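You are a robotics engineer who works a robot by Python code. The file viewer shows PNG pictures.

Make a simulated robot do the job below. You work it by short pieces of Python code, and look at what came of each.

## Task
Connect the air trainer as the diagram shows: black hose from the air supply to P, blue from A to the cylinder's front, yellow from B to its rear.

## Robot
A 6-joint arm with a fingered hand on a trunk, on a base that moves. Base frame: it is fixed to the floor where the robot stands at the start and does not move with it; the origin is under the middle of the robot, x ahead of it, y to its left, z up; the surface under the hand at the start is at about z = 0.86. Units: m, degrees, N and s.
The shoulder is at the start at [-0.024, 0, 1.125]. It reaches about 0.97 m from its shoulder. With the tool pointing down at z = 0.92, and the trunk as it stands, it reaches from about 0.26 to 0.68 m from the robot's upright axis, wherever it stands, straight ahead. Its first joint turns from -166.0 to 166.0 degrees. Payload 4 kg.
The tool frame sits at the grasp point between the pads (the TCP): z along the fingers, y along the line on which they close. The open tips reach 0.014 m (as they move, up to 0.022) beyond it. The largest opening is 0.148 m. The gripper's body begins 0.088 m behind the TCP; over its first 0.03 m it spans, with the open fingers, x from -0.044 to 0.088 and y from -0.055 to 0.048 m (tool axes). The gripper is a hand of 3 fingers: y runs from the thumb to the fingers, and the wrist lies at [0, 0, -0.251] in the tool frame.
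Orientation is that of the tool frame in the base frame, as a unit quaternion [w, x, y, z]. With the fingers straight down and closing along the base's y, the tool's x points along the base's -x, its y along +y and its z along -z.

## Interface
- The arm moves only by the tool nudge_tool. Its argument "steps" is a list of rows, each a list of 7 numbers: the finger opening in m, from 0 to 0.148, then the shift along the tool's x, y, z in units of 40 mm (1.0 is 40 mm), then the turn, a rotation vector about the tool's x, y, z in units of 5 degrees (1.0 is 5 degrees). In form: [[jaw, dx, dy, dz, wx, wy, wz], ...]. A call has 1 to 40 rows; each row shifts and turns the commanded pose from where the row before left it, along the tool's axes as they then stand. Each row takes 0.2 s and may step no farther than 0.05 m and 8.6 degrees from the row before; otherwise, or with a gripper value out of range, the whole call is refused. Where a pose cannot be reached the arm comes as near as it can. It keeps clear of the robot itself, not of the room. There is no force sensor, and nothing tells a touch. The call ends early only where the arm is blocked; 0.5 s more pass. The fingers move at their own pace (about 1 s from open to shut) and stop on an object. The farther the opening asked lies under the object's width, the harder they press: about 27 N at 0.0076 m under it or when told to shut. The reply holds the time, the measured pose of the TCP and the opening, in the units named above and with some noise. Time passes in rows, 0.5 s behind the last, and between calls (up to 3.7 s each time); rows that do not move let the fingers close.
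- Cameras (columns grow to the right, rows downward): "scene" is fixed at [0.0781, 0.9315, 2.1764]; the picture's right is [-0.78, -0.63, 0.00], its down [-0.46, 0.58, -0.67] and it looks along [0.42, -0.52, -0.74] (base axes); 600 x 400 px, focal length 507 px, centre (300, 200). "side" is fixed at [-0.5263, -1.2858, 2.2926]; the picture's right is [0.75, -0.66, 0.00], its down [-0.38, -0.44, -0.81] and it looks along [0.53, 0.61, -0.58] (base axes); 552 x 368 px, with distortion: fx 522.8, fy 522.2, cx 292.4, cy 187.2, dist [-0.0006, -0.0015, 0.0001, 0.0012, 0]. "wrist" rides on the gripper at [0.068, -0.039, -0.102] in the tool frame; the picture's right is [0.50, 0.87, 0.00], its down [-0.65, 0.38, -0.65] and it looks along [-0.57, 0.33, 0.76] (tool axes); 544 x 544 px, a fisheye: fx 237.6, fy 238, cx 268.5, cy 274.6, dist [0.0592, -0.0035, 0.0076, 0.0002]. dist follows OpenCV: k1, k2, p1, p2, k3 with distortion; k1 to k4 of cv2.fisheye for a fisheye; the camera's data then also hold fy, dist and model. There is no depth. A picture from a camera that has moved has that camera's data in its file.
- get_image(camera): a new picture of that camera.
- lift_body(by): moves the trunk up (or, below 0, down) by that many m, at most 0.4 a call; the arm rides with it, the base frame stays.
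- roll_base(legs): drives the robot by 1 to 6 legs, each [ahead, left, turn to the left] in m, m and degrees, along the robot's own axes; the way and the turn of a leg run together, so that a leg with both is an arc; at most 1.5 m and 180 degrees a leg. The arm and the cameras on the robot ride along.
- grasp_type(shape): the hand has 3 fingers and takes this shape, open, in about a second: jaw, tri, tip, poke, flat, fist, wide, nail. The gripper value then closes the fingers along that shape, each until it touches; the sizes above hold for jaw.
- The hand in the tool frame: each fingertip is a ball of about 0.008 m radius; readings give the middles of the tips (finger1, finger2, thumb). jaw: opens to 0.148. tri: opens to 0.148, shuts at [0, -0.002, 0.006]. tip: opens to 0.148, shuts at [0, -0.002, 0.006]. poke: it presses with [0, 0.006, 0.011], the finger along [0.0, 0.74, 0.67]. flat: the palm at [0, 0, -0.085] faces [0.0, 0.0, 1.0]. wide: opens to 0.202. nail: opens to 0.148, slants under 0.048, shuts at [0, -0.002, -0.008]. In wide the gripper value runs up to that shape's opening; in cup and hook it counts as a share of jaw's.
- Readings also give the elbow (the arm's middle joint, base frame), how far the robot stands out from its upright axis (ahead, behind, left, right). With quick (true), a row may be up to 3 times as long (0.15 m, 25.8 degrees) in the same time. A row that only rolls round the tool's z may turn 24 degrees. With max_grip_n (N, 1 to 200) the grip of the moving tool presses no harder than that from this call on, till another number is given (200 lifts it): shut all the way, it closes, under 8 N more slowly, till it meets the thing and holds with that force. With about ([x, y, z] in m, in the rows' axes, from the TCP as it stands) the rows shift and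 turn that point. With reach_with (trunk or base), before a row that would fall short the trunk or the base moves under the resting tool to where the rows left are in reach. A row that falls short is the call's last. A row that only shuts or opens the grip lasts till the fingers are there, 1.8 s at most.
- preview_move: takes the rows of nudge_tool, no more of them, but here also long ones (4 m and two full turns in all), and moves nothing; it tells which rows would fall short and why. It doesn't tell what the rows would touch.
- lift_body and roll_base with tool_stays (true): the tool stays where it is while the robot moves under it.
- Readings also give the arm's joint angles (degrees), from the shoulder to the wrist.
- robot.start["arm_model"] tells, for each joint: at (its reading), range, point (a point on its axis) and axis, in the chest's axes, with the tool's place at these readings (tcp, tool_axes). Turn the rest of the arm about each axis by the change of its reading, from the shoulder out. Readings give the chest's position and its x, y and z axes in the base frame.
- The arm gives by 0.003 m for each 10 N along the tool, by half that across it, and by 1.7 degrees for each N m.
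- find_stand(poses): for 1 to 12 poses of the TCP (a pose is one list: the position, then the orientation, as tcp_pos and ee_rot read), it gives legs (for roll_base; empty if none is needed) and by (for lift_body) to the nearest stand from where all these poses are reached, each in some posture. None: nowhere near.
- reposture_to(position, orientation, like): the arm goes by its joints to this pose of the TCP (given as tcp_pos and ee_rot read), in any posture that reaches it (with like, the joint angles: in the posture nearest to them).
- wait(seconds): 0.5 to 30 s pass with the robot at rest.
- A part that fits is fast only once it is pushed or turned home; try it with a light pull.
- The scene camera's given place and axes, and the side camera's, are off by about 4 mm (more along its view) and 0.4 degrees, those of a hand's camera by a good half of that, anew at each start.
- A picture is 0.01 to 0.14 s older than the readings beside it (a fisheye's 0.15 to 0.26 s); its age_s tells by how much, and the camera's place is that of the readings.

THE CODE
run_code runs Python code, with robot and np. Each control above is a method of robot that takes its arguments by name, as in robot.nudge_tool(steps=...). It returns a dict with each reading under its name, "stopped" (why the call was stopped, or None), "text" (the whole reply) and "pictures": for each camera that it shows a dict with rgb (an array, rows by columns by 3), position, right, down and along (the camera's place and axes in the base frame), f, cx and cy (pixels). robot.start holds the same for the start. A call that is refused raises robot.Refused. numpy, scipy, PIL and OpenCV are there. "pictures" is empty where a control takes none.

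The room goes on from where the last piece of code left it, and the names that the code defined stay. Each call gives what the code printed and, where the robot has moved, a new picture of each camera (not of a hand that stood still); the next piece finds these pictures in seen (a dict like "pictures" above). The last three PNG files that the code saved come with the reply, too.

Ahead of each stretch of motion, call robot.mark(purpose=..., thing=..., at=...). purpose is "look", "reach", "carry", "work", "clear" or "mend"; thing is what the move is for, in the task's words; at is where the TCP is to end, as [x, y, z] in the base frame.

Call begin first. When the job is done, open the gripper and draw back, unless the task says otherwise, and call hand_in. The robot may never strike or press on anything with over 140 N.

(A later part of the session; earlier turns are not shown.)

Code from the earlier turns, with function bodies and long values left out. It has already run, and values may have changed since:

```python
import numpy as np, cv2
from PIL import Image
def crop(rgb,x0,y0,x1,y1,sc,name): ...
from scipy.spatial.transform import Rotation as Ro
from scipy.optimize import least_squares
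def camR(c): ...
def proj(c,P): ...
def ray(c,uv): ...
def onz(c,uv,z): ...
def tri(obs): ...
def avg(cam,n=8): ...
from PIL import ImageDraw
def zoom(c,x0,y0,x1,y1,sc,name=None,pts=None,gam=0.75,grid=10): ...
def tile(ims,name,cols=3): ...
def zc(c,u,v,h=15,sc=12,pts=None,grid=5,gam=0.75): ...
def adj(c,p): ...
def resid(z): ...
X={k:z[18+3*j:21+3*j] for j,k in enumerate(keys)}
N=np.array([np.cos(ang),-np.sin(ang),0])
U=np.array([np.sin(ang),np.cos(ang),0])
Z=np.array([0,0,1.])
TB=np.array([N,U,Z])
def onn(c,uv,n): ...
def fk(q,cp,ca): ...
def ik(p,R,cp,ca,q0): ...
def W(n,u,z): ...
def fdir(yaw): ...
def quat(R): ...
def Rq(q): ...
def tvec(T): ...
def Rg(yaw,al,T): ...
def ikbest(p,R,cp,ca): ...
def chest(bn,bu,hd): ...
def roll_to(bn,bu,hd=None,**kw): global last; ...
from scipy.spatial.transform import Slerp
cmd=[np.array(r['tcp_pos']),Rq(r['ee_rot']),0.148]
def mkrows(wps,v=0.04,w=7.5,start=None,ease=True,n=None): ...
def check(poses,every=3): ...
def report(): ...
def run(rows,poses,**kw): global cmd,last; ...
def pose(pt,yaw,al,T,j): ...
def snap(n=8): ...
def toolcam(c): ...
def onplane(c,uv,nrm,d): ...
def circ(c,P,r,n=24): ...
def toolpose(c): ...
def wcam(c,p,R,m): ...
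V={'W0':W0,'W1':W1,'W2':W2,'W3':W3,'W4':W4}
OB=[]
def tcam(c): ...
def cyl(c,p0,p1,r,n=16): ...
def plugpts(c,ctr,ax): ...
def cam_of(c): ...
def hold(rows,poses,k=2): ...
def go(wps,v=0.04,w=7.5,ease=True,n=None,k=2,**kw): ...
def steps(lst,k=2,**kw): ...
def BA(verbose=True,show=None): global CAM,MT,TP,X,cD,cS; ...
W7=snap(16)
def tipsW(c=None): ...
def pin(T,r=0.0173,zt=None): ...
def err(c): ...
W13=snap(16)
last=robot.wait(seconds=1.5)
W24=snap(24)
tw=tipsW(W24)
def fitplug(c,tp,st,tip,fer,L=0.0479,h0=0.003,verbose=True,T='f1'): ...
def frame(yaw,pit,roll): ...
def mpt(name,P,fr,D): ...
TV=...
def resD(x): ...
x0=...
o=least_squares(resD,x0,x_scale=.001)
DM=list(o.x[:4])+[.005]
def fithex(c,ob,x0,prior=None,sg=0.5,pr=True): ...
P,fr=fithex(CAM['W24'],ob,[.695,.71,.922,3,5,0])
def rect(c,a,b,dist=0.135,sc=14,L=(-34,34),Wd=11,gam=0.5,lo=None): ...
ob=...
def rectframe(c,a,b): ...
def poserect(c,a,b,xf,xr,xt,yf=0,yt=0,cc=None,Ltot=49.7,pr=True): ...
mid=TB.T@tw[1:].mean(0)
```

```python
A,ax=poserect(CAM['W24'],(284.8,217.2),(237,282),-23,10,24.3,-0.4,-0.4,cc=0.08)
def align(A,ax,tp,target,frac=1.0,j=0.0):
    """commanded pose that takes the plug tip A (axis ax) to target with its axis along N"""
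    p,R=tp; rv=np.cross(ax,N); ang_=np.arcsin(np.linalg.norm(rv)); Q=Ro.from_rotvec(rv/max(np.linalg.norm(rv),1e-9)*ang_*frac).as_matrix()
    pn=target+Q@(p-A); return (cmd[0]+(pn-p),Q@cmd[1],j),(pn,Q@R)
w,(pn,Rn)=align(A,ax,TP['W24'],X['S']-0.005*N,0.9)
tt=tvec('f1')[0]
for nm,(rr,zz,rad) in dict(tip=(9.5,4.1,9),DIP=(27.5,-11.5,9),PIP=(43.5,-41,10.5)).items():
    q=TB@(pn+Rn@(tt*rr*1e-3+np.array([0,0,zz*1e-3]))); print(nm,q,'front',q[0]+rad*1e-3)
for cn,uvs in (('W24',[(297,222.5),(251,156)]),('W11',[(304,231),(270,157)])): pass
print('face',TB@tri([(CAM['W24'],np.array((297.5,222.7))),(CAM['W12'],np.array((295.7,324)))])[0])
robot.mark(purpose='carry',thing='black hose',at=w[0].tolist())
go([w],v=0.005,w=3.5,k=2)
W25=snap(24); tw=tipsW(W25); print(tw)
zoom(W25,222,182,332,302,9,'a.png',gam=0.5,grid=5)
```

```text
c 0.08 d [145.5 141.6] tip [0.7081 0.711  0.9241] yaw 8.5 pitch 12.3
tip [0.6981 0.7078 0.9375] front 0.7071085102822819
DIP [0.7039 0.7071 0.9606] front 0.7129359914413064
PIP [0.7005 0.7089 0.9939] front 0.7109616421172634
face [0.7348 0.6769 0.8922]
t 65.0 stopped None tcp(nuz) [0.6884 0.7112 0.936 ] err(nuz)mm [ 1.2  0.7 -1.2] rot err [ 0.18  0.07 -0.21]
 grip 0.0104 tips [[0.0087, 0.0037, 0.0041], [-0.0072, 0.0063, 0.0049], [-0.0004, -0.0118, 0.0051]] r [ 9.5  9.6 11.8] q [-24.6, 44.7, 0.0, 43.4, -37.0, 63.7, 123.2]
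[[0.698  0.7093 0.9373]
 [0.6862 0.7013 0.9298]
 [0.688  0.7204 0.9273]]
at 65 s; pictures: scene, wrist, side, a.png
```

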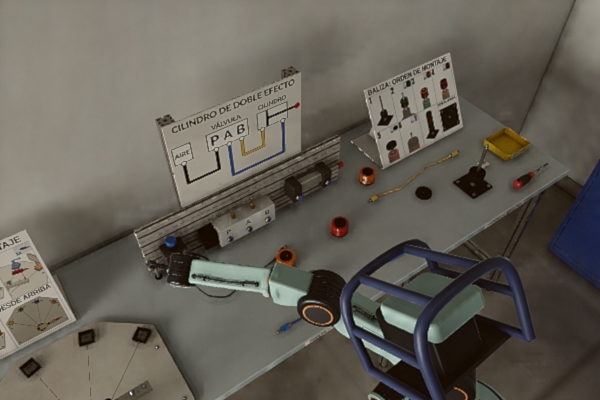

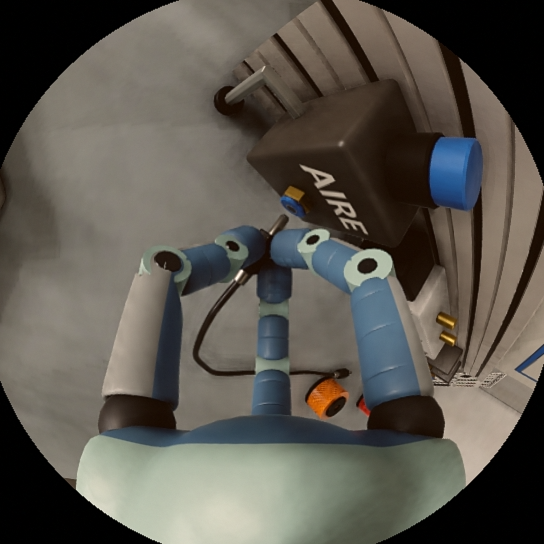

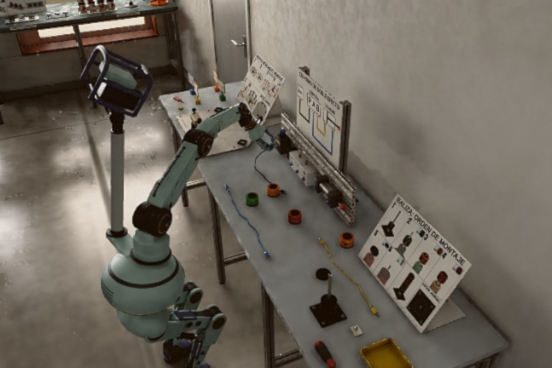

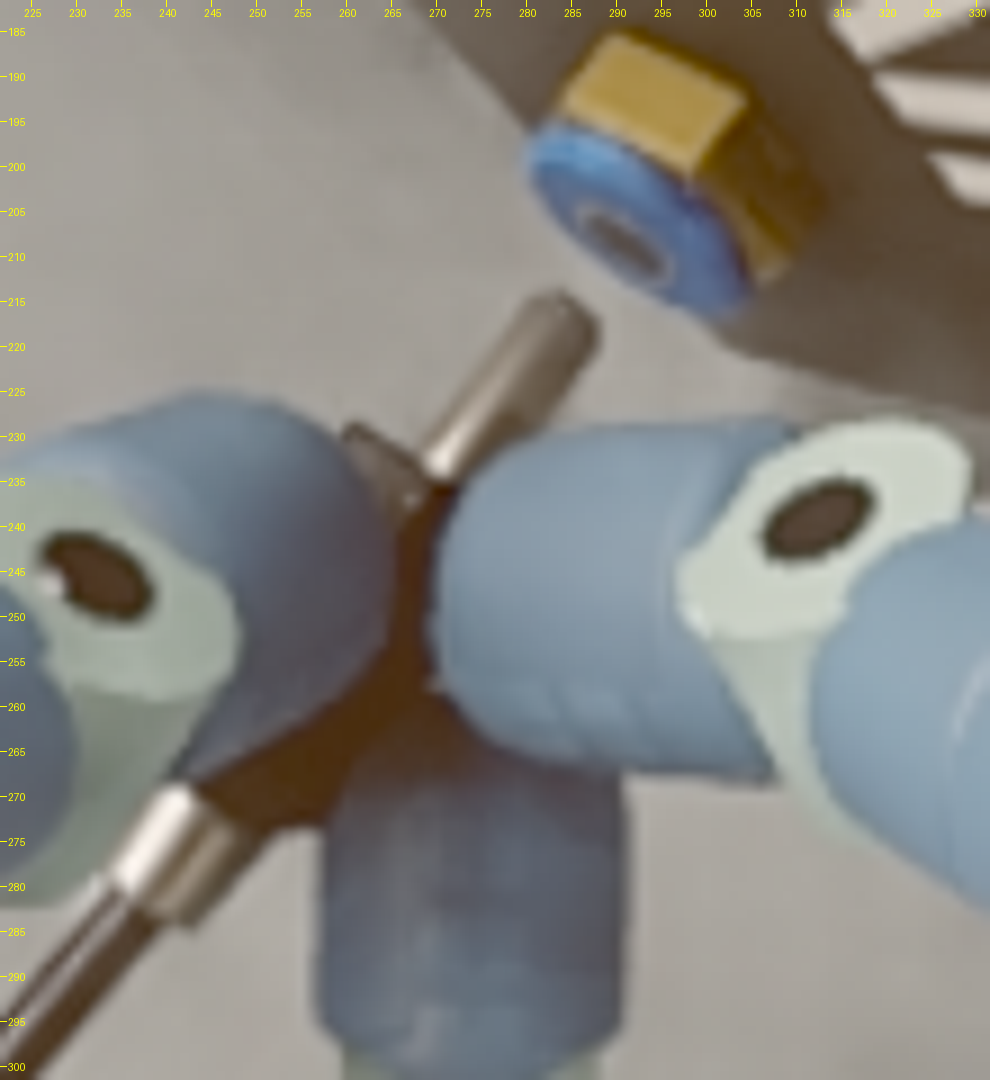

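```python
V['W25']=W25; OB.append(('W25','S',(290.7,208.8),0.3))
BA(show=['S'])
A,ax=poserect(CAM['W25'],(284.8,217.2),(237,282),-23,10,24.3,-0.4,-0.4,cc=0.08)
dv=TB@(X['S']-A); print('to hole mm',dv*1000)
p,R=cmd[0].copy(),cmd[1]
lat=dv[1]*U+dv[2]*Z
robot.mark(purpose='work',thing='black hose into the air supply',at=(p+lat+(dv[0]+0.005)*N).tolist())
steps([(p+lat+a*N,R,0.0) for a in(dv[0]-0.003,dv[0]-0.001,dv[0]+0.001,dv[0]+0.003,dv[0]+0.005)],k=2)
W26=snap(24); tw=tipsW(W26); print(tw)
zoom(W26,222,182,332,302,9,'a.png',gam=0.5,grid=5)
```

```text
mount [-1.0876 -0.2867  0.3775  2.726   0.194  -2.9353] sd [0.7645 0.5032 0.9043 1.8729 2.1564 1.9527] rms 0.4304730982465108
W18 [ 0.2  0.1  0.3 -0.  -0.1  0.1]
W24 [-0.1  0.  -0.1  0.   0.   0. ]
W25 [ 0.  -0.1  0.1 -0.  -0.  -0. ]
S [0.7225 0.7101 0.9205] [0.7 0.5 0.6]
c 0.08 d [145.5 141.6] tip [0.7174 0.7105 0.9206] yaw 0.8 pitch 1.3
to hole mm [ 5.1284 -0.3222 -0.0723]
t 66.5 stopped None tcp(nuz) [0.6976 0.7104 0.934 ] err(nuz)mm [ 0.3  0.2 -3.1] rot err [ 0.07  0.04 -0.24]
 grip 0.0104 tips [[0.0081, 0.0051, 0.0042], [-0.0072, 0.0063, 0.0049], [-0.0004, -0.0118, 0.0051]] r [ 9.6  9.6 11.8] q [-24.0, 46.9, 0.0, 39.2, -36.2, 65.0, 121.4]
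[[0.7074 0.7073 0.9356]
 [0.6957 0.7008 0.9281]
 [0.6974 0.7199 0.9255]]
at 67 s; pictures: scene, wrist, side, a.png
```

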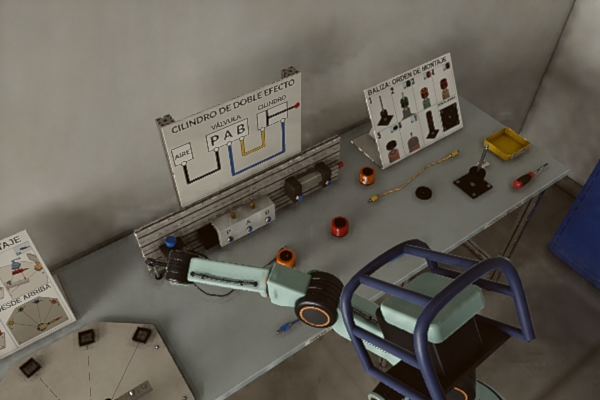

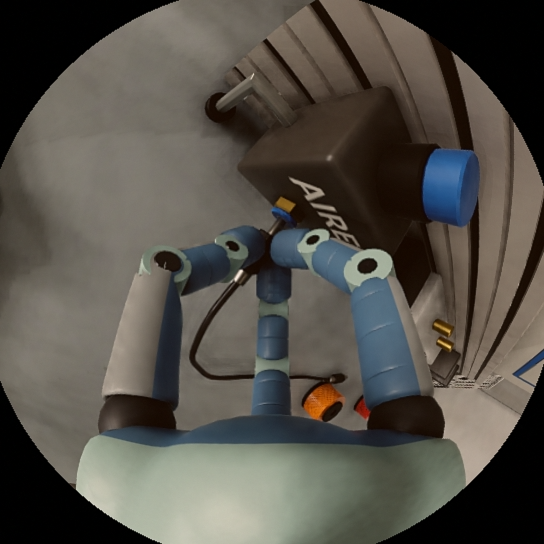

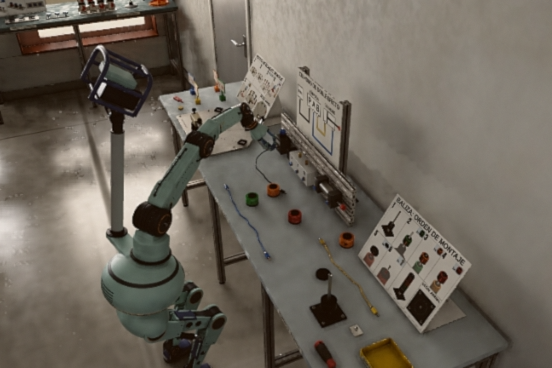

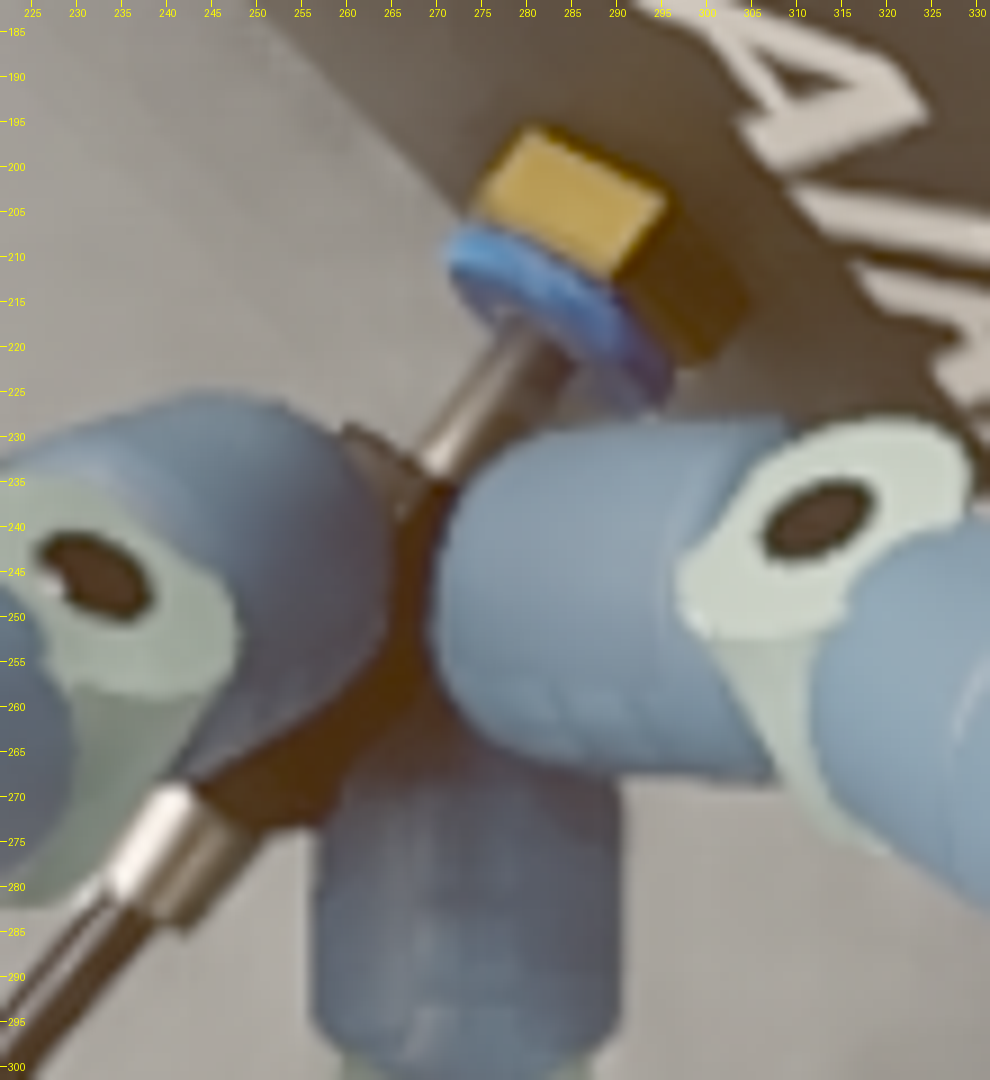

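```python
print(proj(cam_of(W26),X['S']))
p,R=cmd[0].copy(),cmd[1]
robot.mark(purpose='work',thing='black hose into the air supply',at=(p+0.008*N).tolist())
steps([(p+a*N+0.0005*Z,R,0.0) for a in(0.002,0.004,0.006,0.008)],k=2)
W27=snap(24); tw=tipsW(W27); print(tw); print(proj(cam_of(W27),X['S']))
zoom(W27,222,182,332,302,9,'a.png',gam=0.5,grid=5)
```

```text
[283.0275 220.756 ]
t 67.9 stopped None tcp(nuz) [0.7052 0.7116 0.9371] err(nuz)mm [-0.1  1.4 -0.5] rot err [ 0.18  0.07 -0.21]
 grip 0.0081 tips [[0.0075, 0.003, 0.0038], [-0.0074, 0.006, 0.0044], [-0.0003, -0.0101, 0.0051]] r [ 8.1  9.5 10.1] q [-23.5, 49.3, 0.0, 34.0, -35.3, 66.9, 119.2]
[[0.7142 0.7098 0.9381]
 [0.7032 0.7017 0.9313]
 [0.7059 0.719  0.9292]]
[273.1254 230.9885]
at 68 s; pictures: scene, wrist, side, a.png
```

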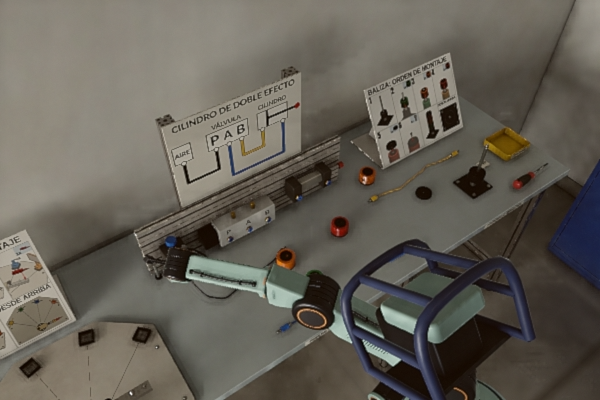

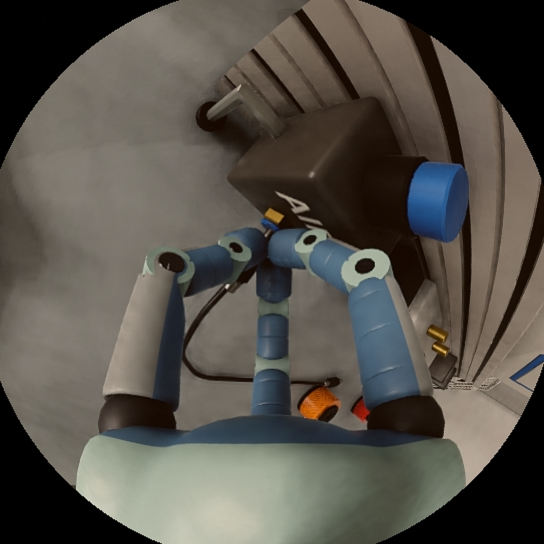

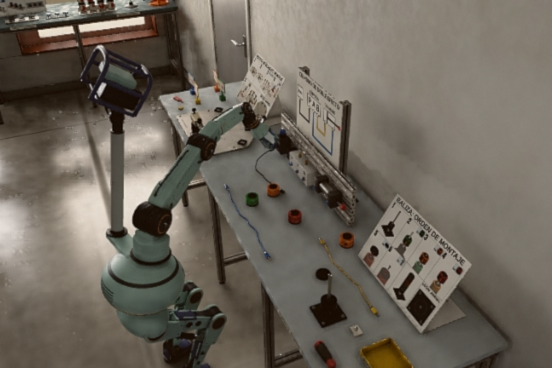

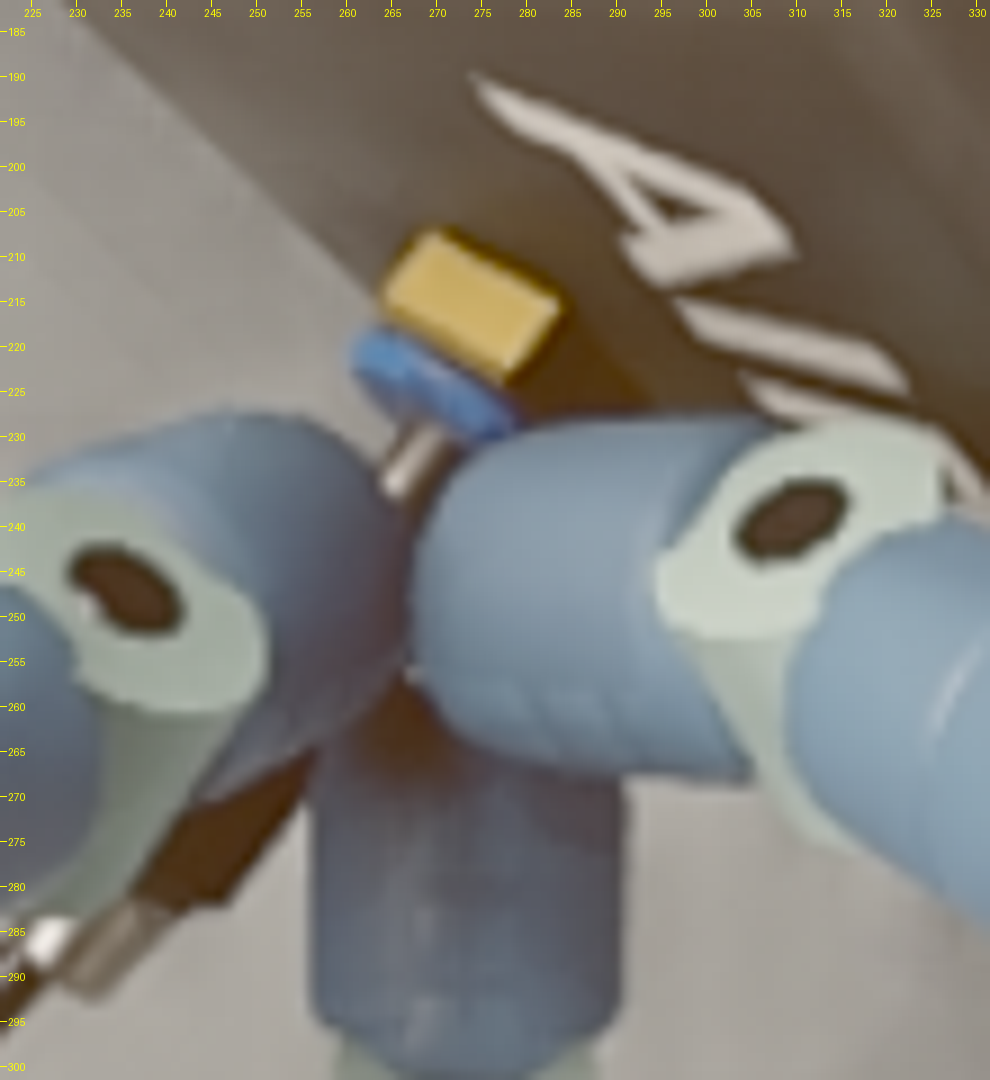

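```python
p,R=cmd[0].copy(),cmd[1]
tgt=pose(W(0.692,0.7105,0.9285),-5,46,'f1',0.030)
robot.mark(purpose='mend',thing='black hose into the air supply',at=tgt[0].tolist())
Rm=Slerp([0,1],Ro.from_matrix([R,tgt[1]]))
steps([(p,R,0.018)]+[(p+(tgt[0]-p)*a,Rm(b).as_matrix(),0.030) for a,b in((0.3,0.15),(0.6,0.45),(0.85,0.8),(1,1))],k=2)
W28=snap(24); tw=tipsW(W28); print(tw); print(proj(cam_of(W28),X['S']))
zoom(W28,202,182,332,312,8,'a.png',gam=0.5,grid=5)
```

```text
t 70.0 stopped None tcp(nuz) [0.6946 0.7104 0.9376] err(nuz)mm [ 0.9  0.1 -1.3] rot err [ 0.02  0.26 -0.14]
 grip 0.031 tips [[0.0212, 0.0116, 0.0061], [-0.0201, 0.0111, 0.0059], [0.001, -0.0231, 0.0058]] r [24.2 23.  23.1] q [-24.8, 36.7, 0.0, 63.5, -53.1, 45.4, 135.1]
[[0.7158 0.7095 0.9496]
 [0.6888 0.6916 0.9239]
 [0.6932 0.7315 0.9249]]
[279.2027 224.4166]
at 70 s; pictures: scene, wrist, side, a.png
```

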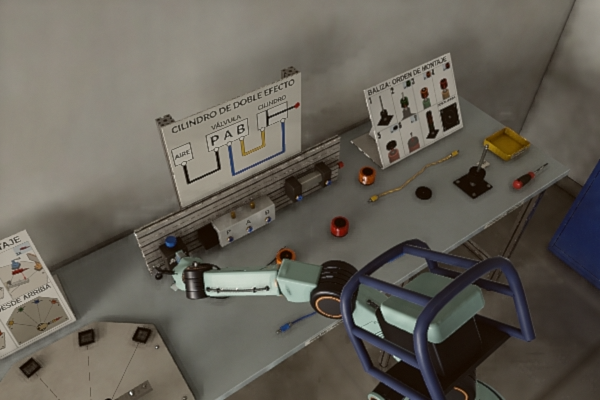

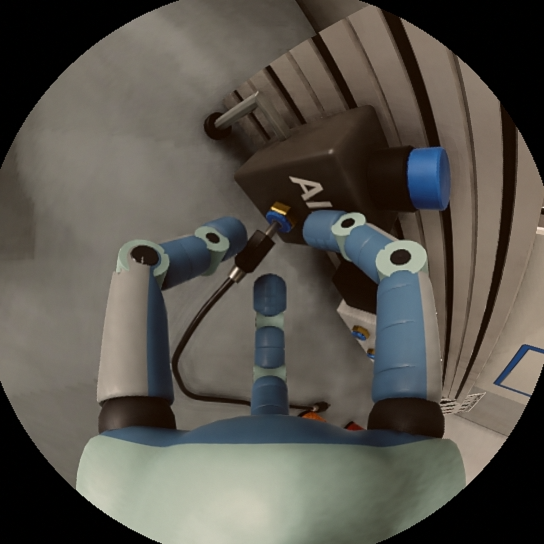

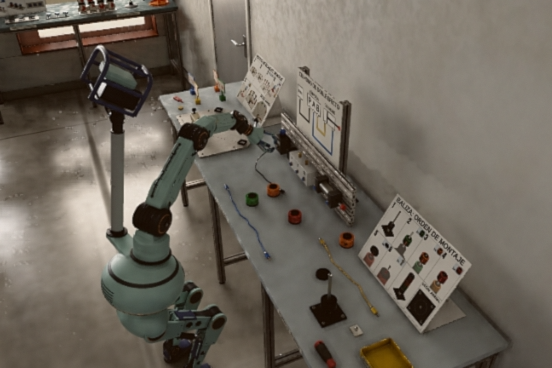

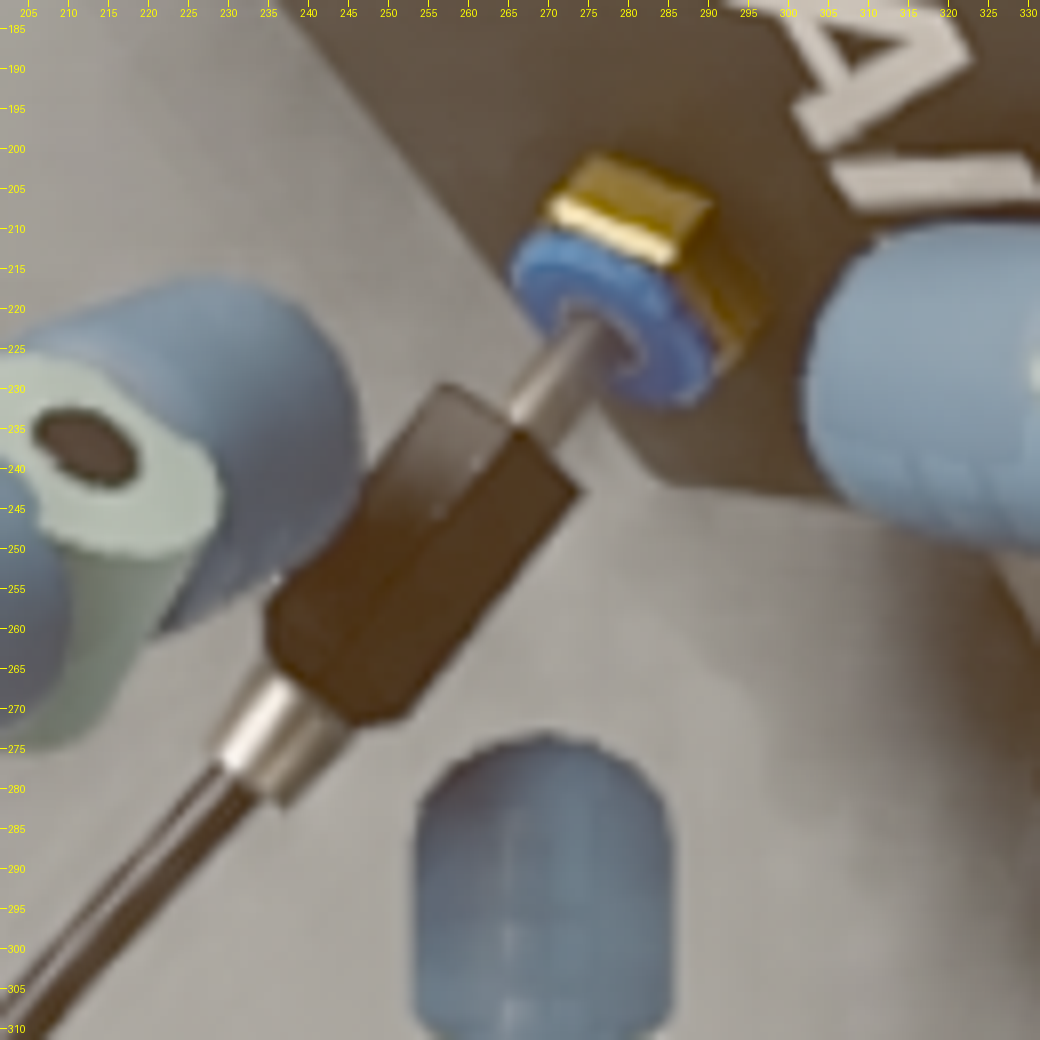

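```python
V['W28']=W28; OB.append(('W28','S',(277.5,223.7),0.4))
BA(show=['S'])
c=CAM['W28']
rect(c,(277.5,223.7),(232,278.5),sc=18,L=(-28,28),Wd=11).save('a.png')
for pit in(0,5,10,15):
    # plane through the hole containing U and the drooped axis
    f=N*np.cos(np.radians(pit))+Z*np.sin(np.radians(pit)); nr=np.cross(f,U)
    q={k:onplane(c,uv,nr,X['S']@nr) for k,uv in dict(fer=(232,278.5),fmid=(265.7,236.2),rmid=(243.5,264.2)).items()}
    print(pit,{k:np.round(TB@(v-X['S'])*1000,1) for k,v in q.items()},np.linalg.norm(q['fer']-q['fmid']))
for nm,c_,a,b in(('W5',CAM['W5'],(268.9,239.2),(232,280)),('W7',cam_of(W7),(269.6,236.9),(238.5,283)),('W13',cam_of(W13),(276.6,256),(230.5,299))): print(nm,np.linalg.norm(onz(c_,a,.8675)-onz(c_,b,.8675)))
```

```text
mount [-1.0578 -0.3104  0.6096  2.7186  0.0731 -3.0632] sd [0.765  0.5031 0.8854 1.8703 2.1547 1.9507] rms 0.4344539414642255
W24 [-0.1  0.2 -0.2  0.   0.1  0. ]
W25 [ 0.   0.1 -0.   0.   0.   0. ]
W28 [-0.  -0.6  0.5 -0.1 -0.1 -0.1]
S [0.7226 0.7104 0.9203] [0.6 0.5 0.6]
0 {'fer': array([-45.3,   2.3,   0. ]), 'fmid': array([-12. ,   1.4,   0. ]), 'rmid': array([-34.5,   1.9,   0. ])} 0.03325983013562557
5 {'fer': array([-44.5,  -0.1,  -3.9]), 'fmid': array([-11.5,   0.8,  -1. ]), 'rmid': array([-33.6,   0.1,  -2.9])} 0.03312156228277095
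10 {'fer': array([-43.8,  -2.4,  -7.7]), 'fmid': array([-11.1,   0.2,  -2. ]), 'rmid': array([-32.8,  -1.6,  -5.8])} 0.033308052389823685
15 {'fer': array([-43. ,  -4.7, -11.5]), 'fmid': array([-10.6,  -0.3,  -2.9]), 'rmid': array([-32. ,  -3.3,  -8.6])} 0.03382393574832662
W5 0.0341967527898263
W7 0.0340161289993881
W13 0.0338706418425779
at 70 s; pictures: a.png
```

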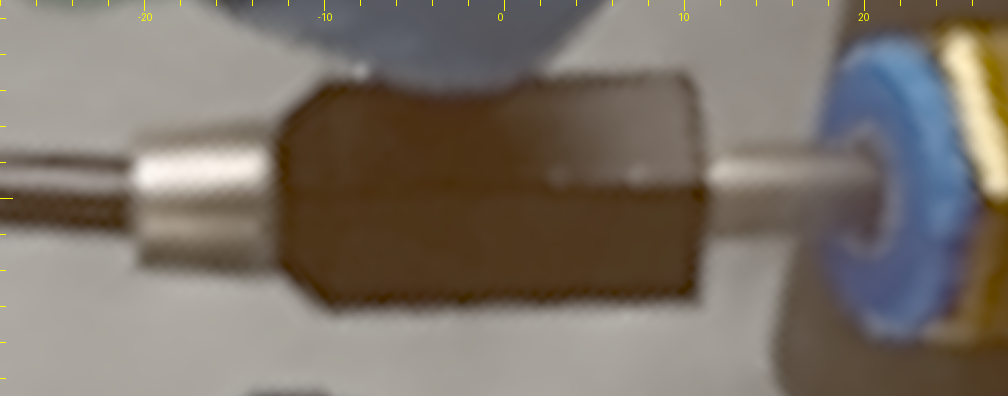

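```python
e=TP['W28'][0]-cmd[0]; print(TB@e)
def pin(T,r=0.0145,zt=None): return -0.5*r*tvec(T)[0]+np.array([0,0,0.005 if zt is None else zt])
tgt=pose(W(0.686,0.7096,0.9125)-e,-1,52,'f1',0.030)
robot.mark(purpose='reach',thing='black hose plug in the air supply',at=tgt[0].tolist())
rows,poses=mkrows([tgt],v=0.005,w=3); rows.append([0.0,0,0,0,0,0,0]); poses.append((tgt[0],tgt[1],0.0))
run(*hold(rows,poses,3),max_grip_n=6)
W29=snap(24); tw=tipsW(W29); print(tw); print(proj(cam_of(W29),X['S']))
zoom(W29,202,182,332,312,8,'a.png',gam=0.5,grid=5)
```

```text
[ 0.0011 -0.0002 -0.0019]
t 73.3 stopped None tcp(nuz) [0.6841 0.7092 0.9224] err(nuz)mm [-1.3 -0.6 -0.8] rot err [-0.19  0.09 -0.18]
 grip 0.0134 tips [[0.0093, 0.0052, 0.0043], [-0.0113, 0.0058, 0.005], [-0.0001, -0.0122, 0.0041]] r [10.7 12.7 12.2] q [-25.4, 33.9, 0.0, 75.3, -70.8, 38.0, 150.9]
[[0.6935 0.7086 0.9274]
 [0.683  0.6979 0.9132]
 [0.6831 0.7191 0.9143]]
[300.0756 212.9581]
at 73 s; pictures: scene, wrist, side, a.png
```

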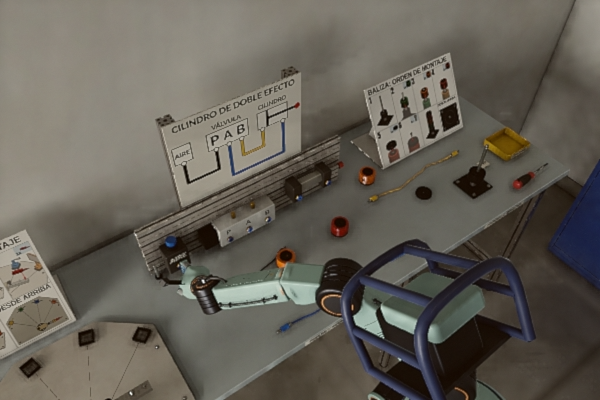

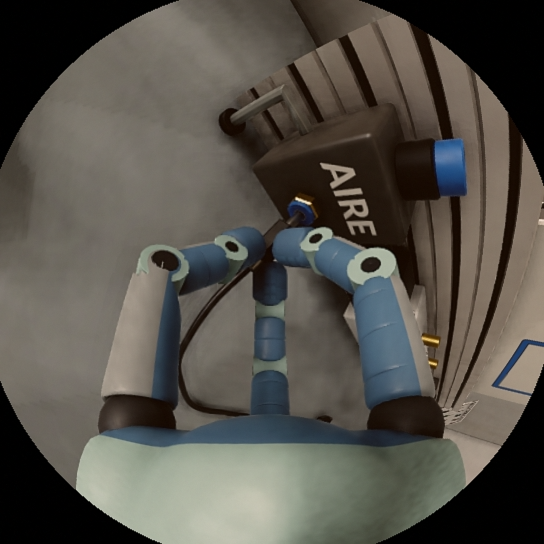

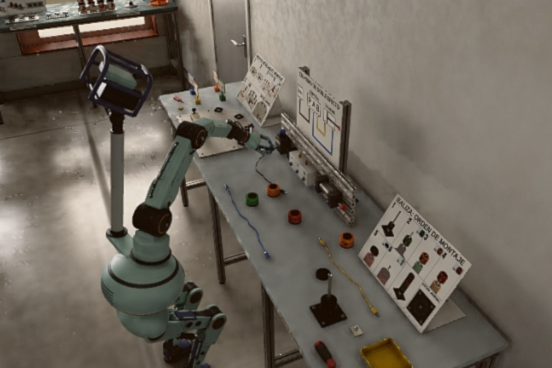

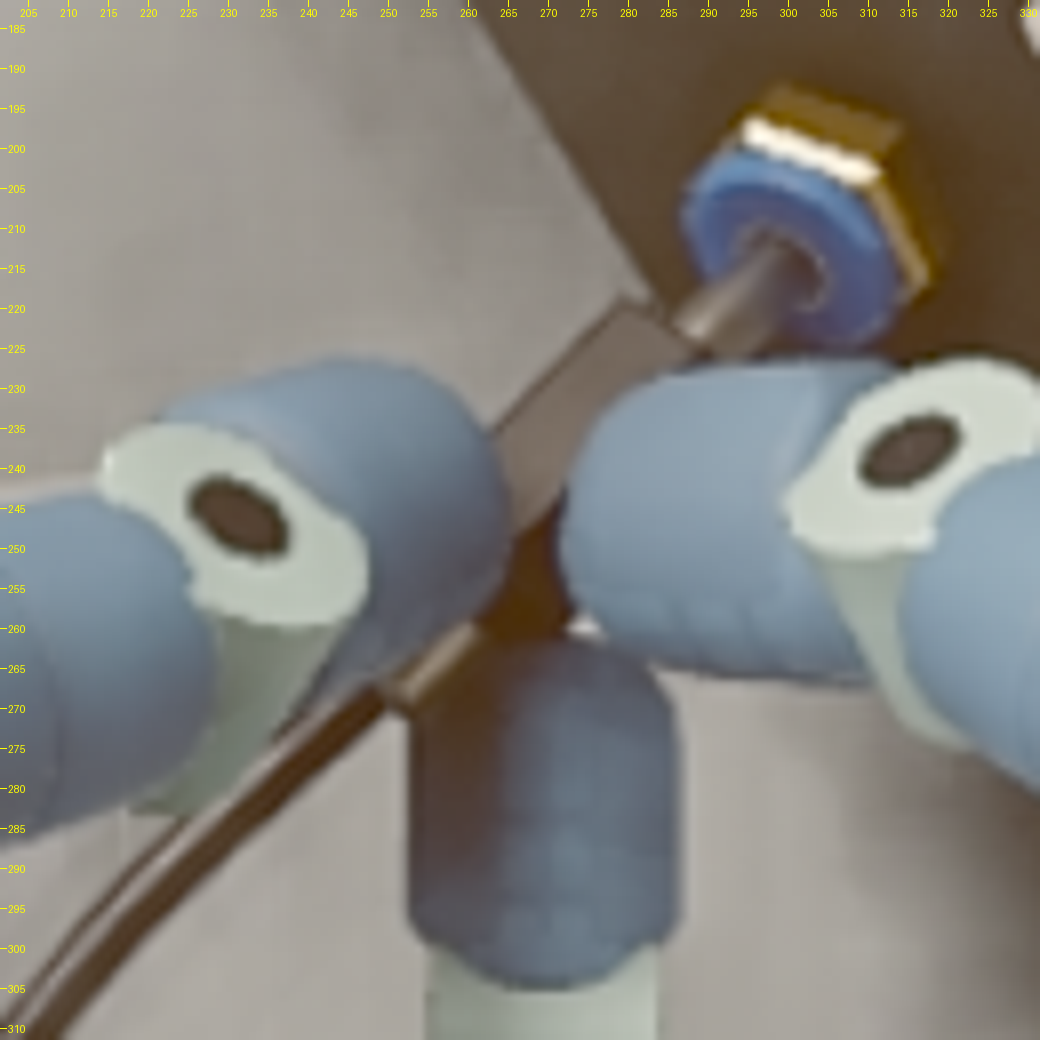

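```python
V['W29']=W29; OB.append(('W29','S',(298.8,214.5),0.4))
BA(show=['S'])
c=CAM['W29']; p,R=TP['W29']; ft=np.array([TB@(p+R@np.array(f)) for f in last['fingertips']]); print(ft)
q=onplane(c,(259,255.5),U,ft[1:,1].mean()); print('axis at pinch',TB@q)
p,R=cmd[0].copy(),cmd[1]
d=0.0055*Z+0.0012*U
robot.mark(purpose='work',thing='black hose into the air supply',at=(p+d).tolist())
steps([(p+d*a+0.001*a*N,R,0.0) for a in(0.3,0.7,1)],k=2)
W30=snap(24); tw=tipsW(W30); print(tw); print(proj(cam_of(W30),X['S']))
zoom(W30,202,182,332,312,8,'a.png',gam=0.5,grid=5)
```

```text
mount [-0.9355 -0.3981  0.7011  2.755  -0.0404 -3.1445] sd [0.7591 0.5005 0.8847 1.8701 2.1538 1.9508] rms 0.4400319827485563
W25 [-0.1  0.1 -0.1  0.   0.   0. ]
W28 [-0.1 -0.6  0.4 -0.1 -0.  -0.1]
W29 [ 0.8  0.1  0.4 -0.  -0.1  0.1]
S [0.7226 0.7104 0.9201] [0.6 0.5 0.6]
[[0.6942 0.7089 0.9279]
 [0.6837 0.6982 0.9137]
 [0.6838 0.7194 0.9147]]
axis at pinch [0.6882 0.7088 0.9098]
t 74.4 stopped None tcp(nuz) [0.6839 0.7112 0.9261] err(nuz)mm [-2.5  0.3 -2.6] rot err [-0.26  0.33 -0.23]
 grip 0.0123 tips [[0.0058, 0.0025, 0.0034], [-0.0115, 0.0049, 0.0046], [-0.0005, -0.0114, 0.005]] r [ 6.3 12.5 11.4] q [-25.5, 33.7, 0.0, 74.6, -69.5, 38.4, 149.5]
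[[0.6908 0.7121 0.9294]
 [0.683  0.7015 0.9179]
 [0.6845 0.7211 0.9186]]
[295.572  217.8701]
at 74 s; pictures: scene, wrist, side, a.png
```

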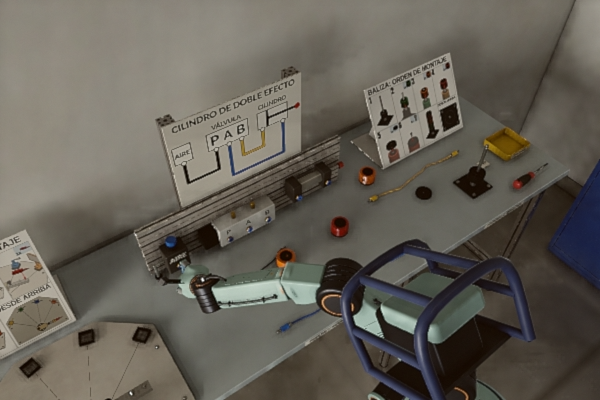

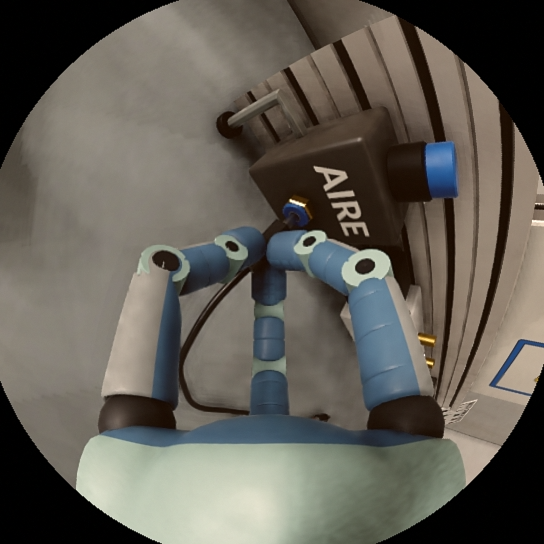

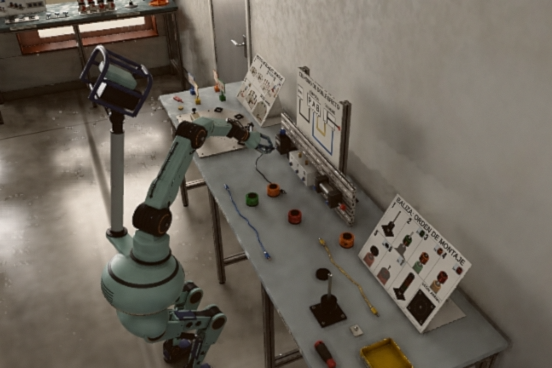

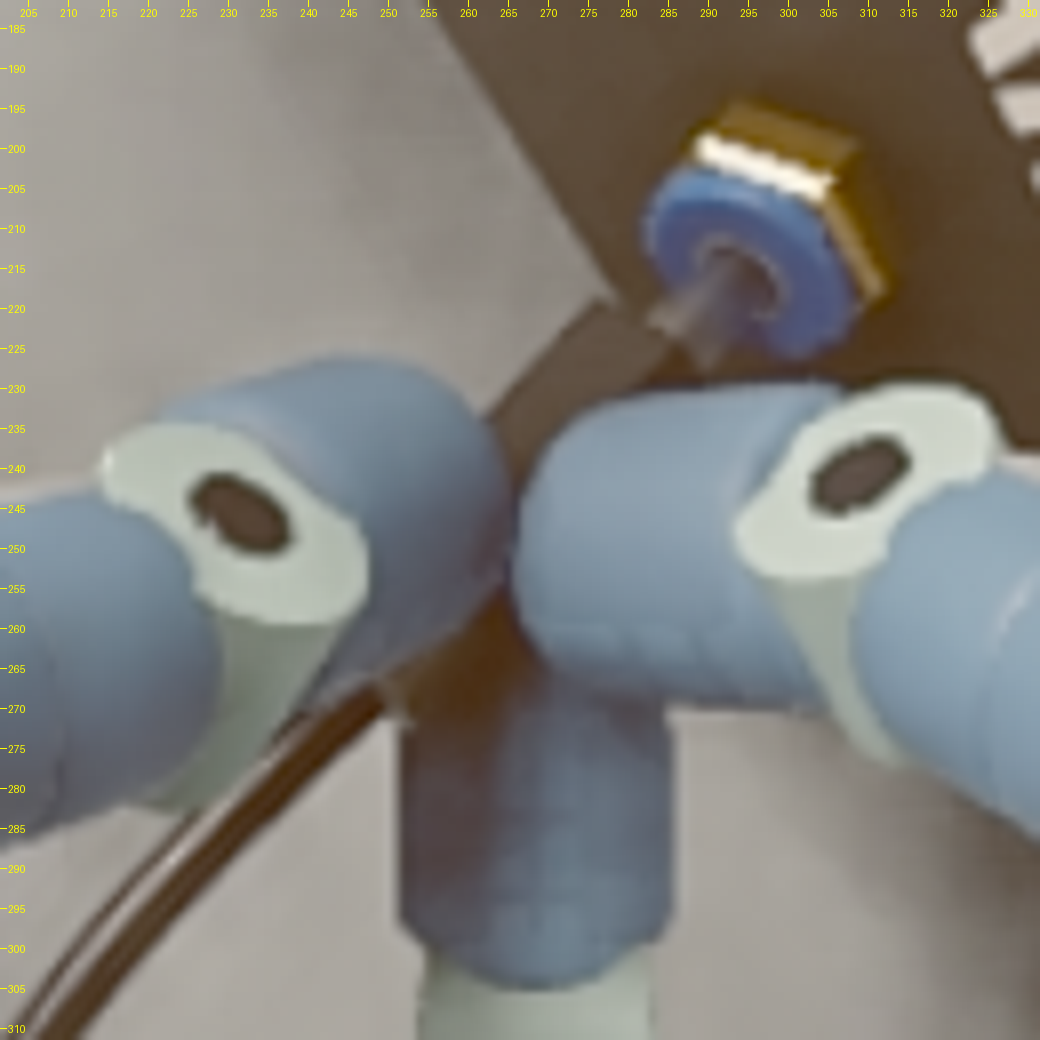

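```python
V['W30']=W30; OB.append(('W30','S',(293.6,216.2),0.4))
BA(show=['S'])
c=CAM['W30']; p,R=TP['W30']; ft=np.array([TB@(p+R@np.array(f)) for f in last['fingertips']]); print(ft, TB@(p-cmd[0]))
def axpts(c,P,ds=(0,.011,.022,.033,.045,.06)): return proj(c,[P-d*N for d in ds])
zoom(W30,222,190,322,300,10,'a.png',gam=0.4,grid=5,pts=axpts(c,X['S']))
print(TB@onplane(c,(247.5,266),U,ft[1:,1].mean()))
```

```text
mount [-0.8727 -0.4228  0.7861  2.7286 -0.0083 -3.0839] sd [0.7573 0.4992 0.8836 1.8699 2.154  1.9493] rms 0.45384825024150166
W28 [-0.1 -0.5  0.3 -0.1 -0.  -0.1]
W29 [ 0.8  0.2  0.3 -0.  -0.1  0.1]
W30 [-0.3 -1.   0.6 -0.1 -0.1 -0.2]
S [0.7227 0.7106 0.9199] [0.6 0.5 0.6]
[[0.6908 0.711  0.93  ]
 [0.683  0.7004 0.9184]
 [0.6845 0.72   0.9192]] [-0.0022 -0.0005 -0.0015]
[0.6798 0.7102 0.9114]
at 74 s; pictures: a.png
```

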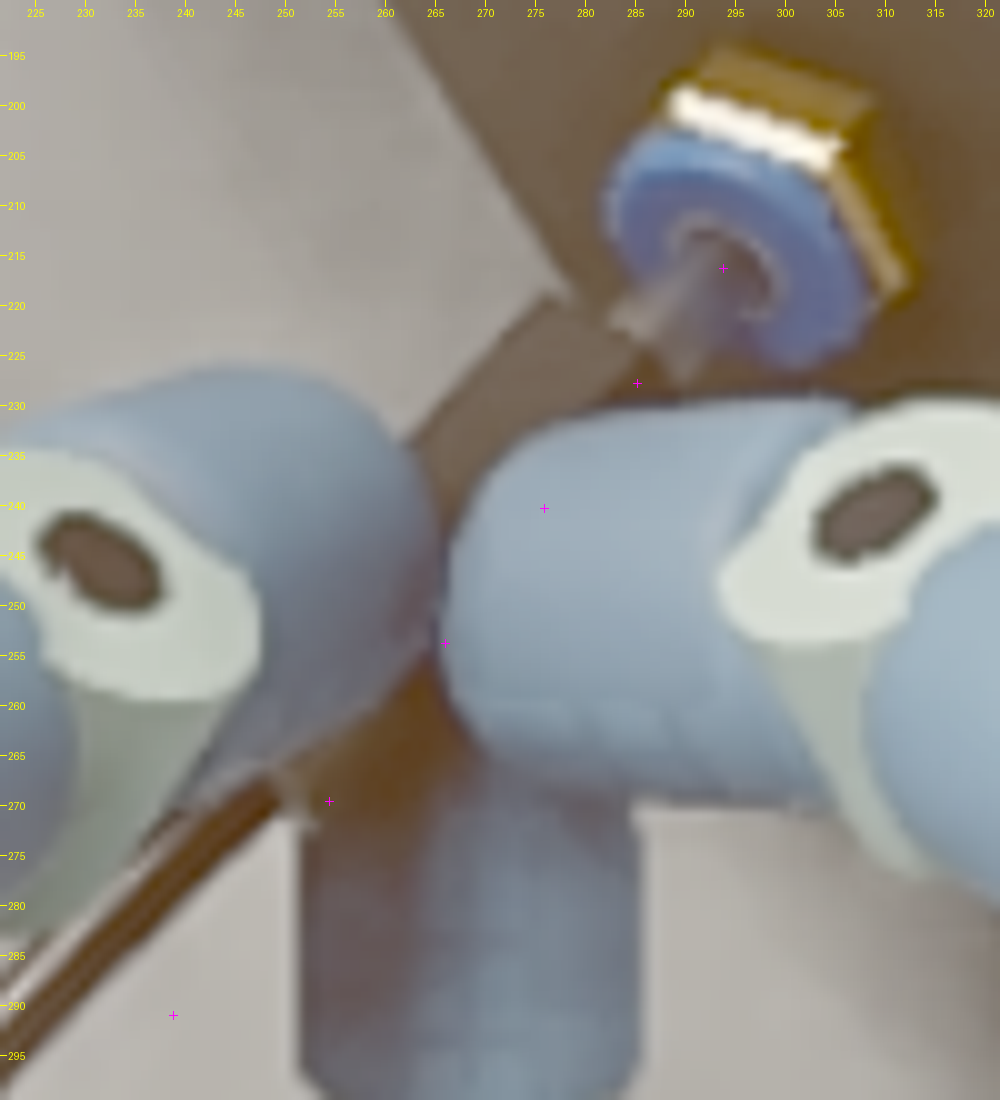

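```python
p,R=cmd[0].copy(),cmd[1]
d=0.007*Z
robot.mark(purpose='work',thing='black hose into the air supply',at=(p+d).tolist())
steps([(p+d*a,R,0.0) for a in(0.3,0.7,1)],k=2)
def look(name,port,uv=None,box=(222,190,322,300),sc=10,gam=0.45,n=24):
    c=snap(n); globals()[name]=c; cc=cam_of(c); print(tipsW(c),'err',np.round(TB@err(c)*1000,1),'port px',proj(cc,X[port]))
    zoom(c,*box,sc,'a.png',gam=gam,grid=5,pts=axpts(cc,X[port])); return c
look('W31','S');
```

```text
t 75.5 stopped None tcp(nuz) [0.6861 0.7115 0.9349] err(nuz)mm [-0.3  0.5 -0.8] rot err [-0.14  0.22 -0.16]
 grip 0.0123 tips [[0.0048, 0.0031, 0.0022], [-0.0115, 0.0049, 0.0046], [-0.0005, -0.0114, 0.005]] r [ 5.7 12.5 11.4] q [-25.5, 33.3, 0.0, 74.1, -68.5, 38.7, 148.2]
[[0.6912 0.7101 0.9371]
 [0.6847 0.7005 0.9252]
 [0.6863 0.7201 0.926 ]] err [-0.5 -0.4 -1.7] port px [284.6529 218.8321]
at 76 s; pictures: scene, wrist, side, a.png
```

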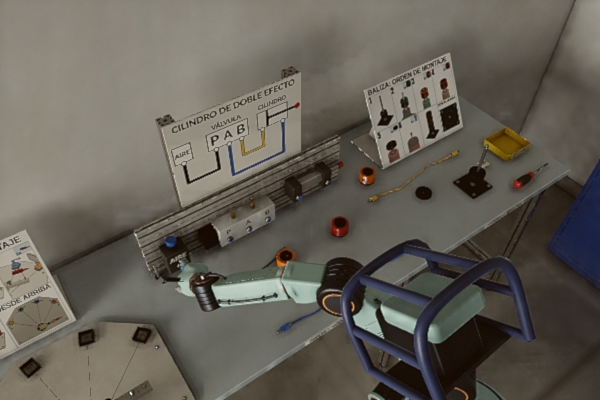

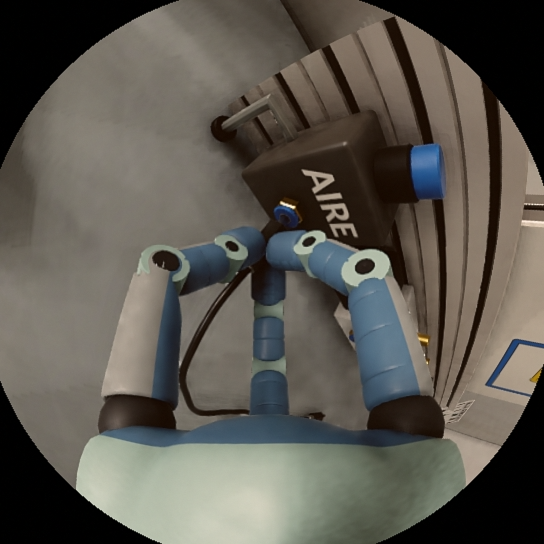

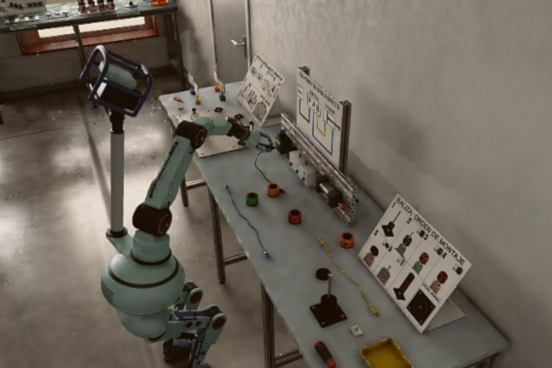

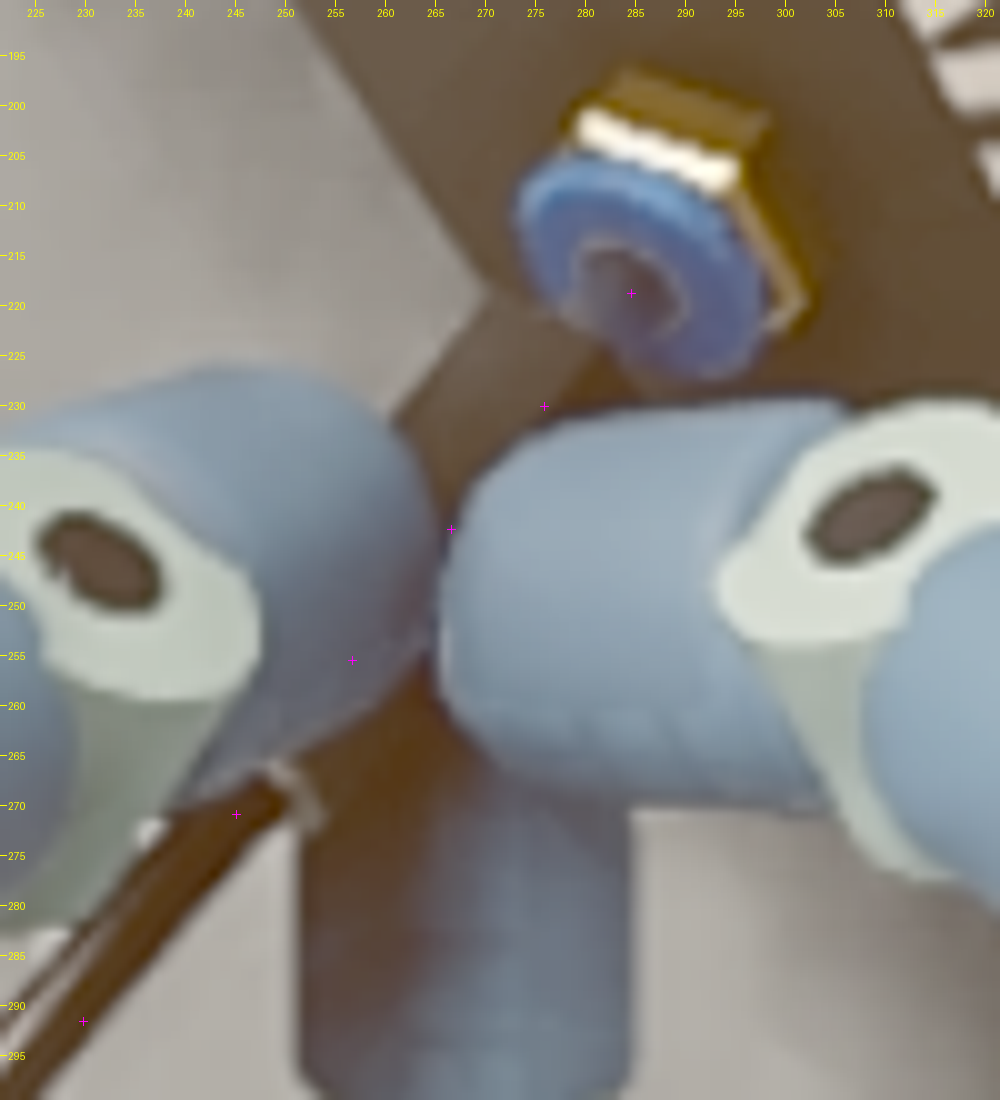

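```python
p,R=cmd[0].copy(),cmd[1]
robot.mark(purpose='work',thing='black hose into the air supply',at=(p+0.009*N).tolist())
steps([(p+a*N,R,0.0) for a in(0.002,0.0045,0.007,0.009)],k=2)
look('W32','S');
```

```text
t 76.8 stopped None tcp(nuz) [0.6927 0.7123 0.9351] err(nuz)mm [-2.7  1.3 -0.6] rot err [-0.17  0.37 -0.19]
 grip 0.0133 tips [[0.0048, 0.0031, 0.0022], [-0.0115, 0.0052, 0.005], [-0.0001, -0.0124, 0.0036]] r [ 5.7 12.6 12.4] q [-25.1, 34.3, 0.0, 72.1, -67.0, 38.8, 146.3]
[[0.697  0.7112 0.9374]
 [0.6909 0.7014 0.9255]
 [0.6909 0.7223 0.9271]] err [-3.7  0.7 -1.4] port px [280.7331 225.9457]
at 77 s; pictures: scene, wrist, side, a.png
```

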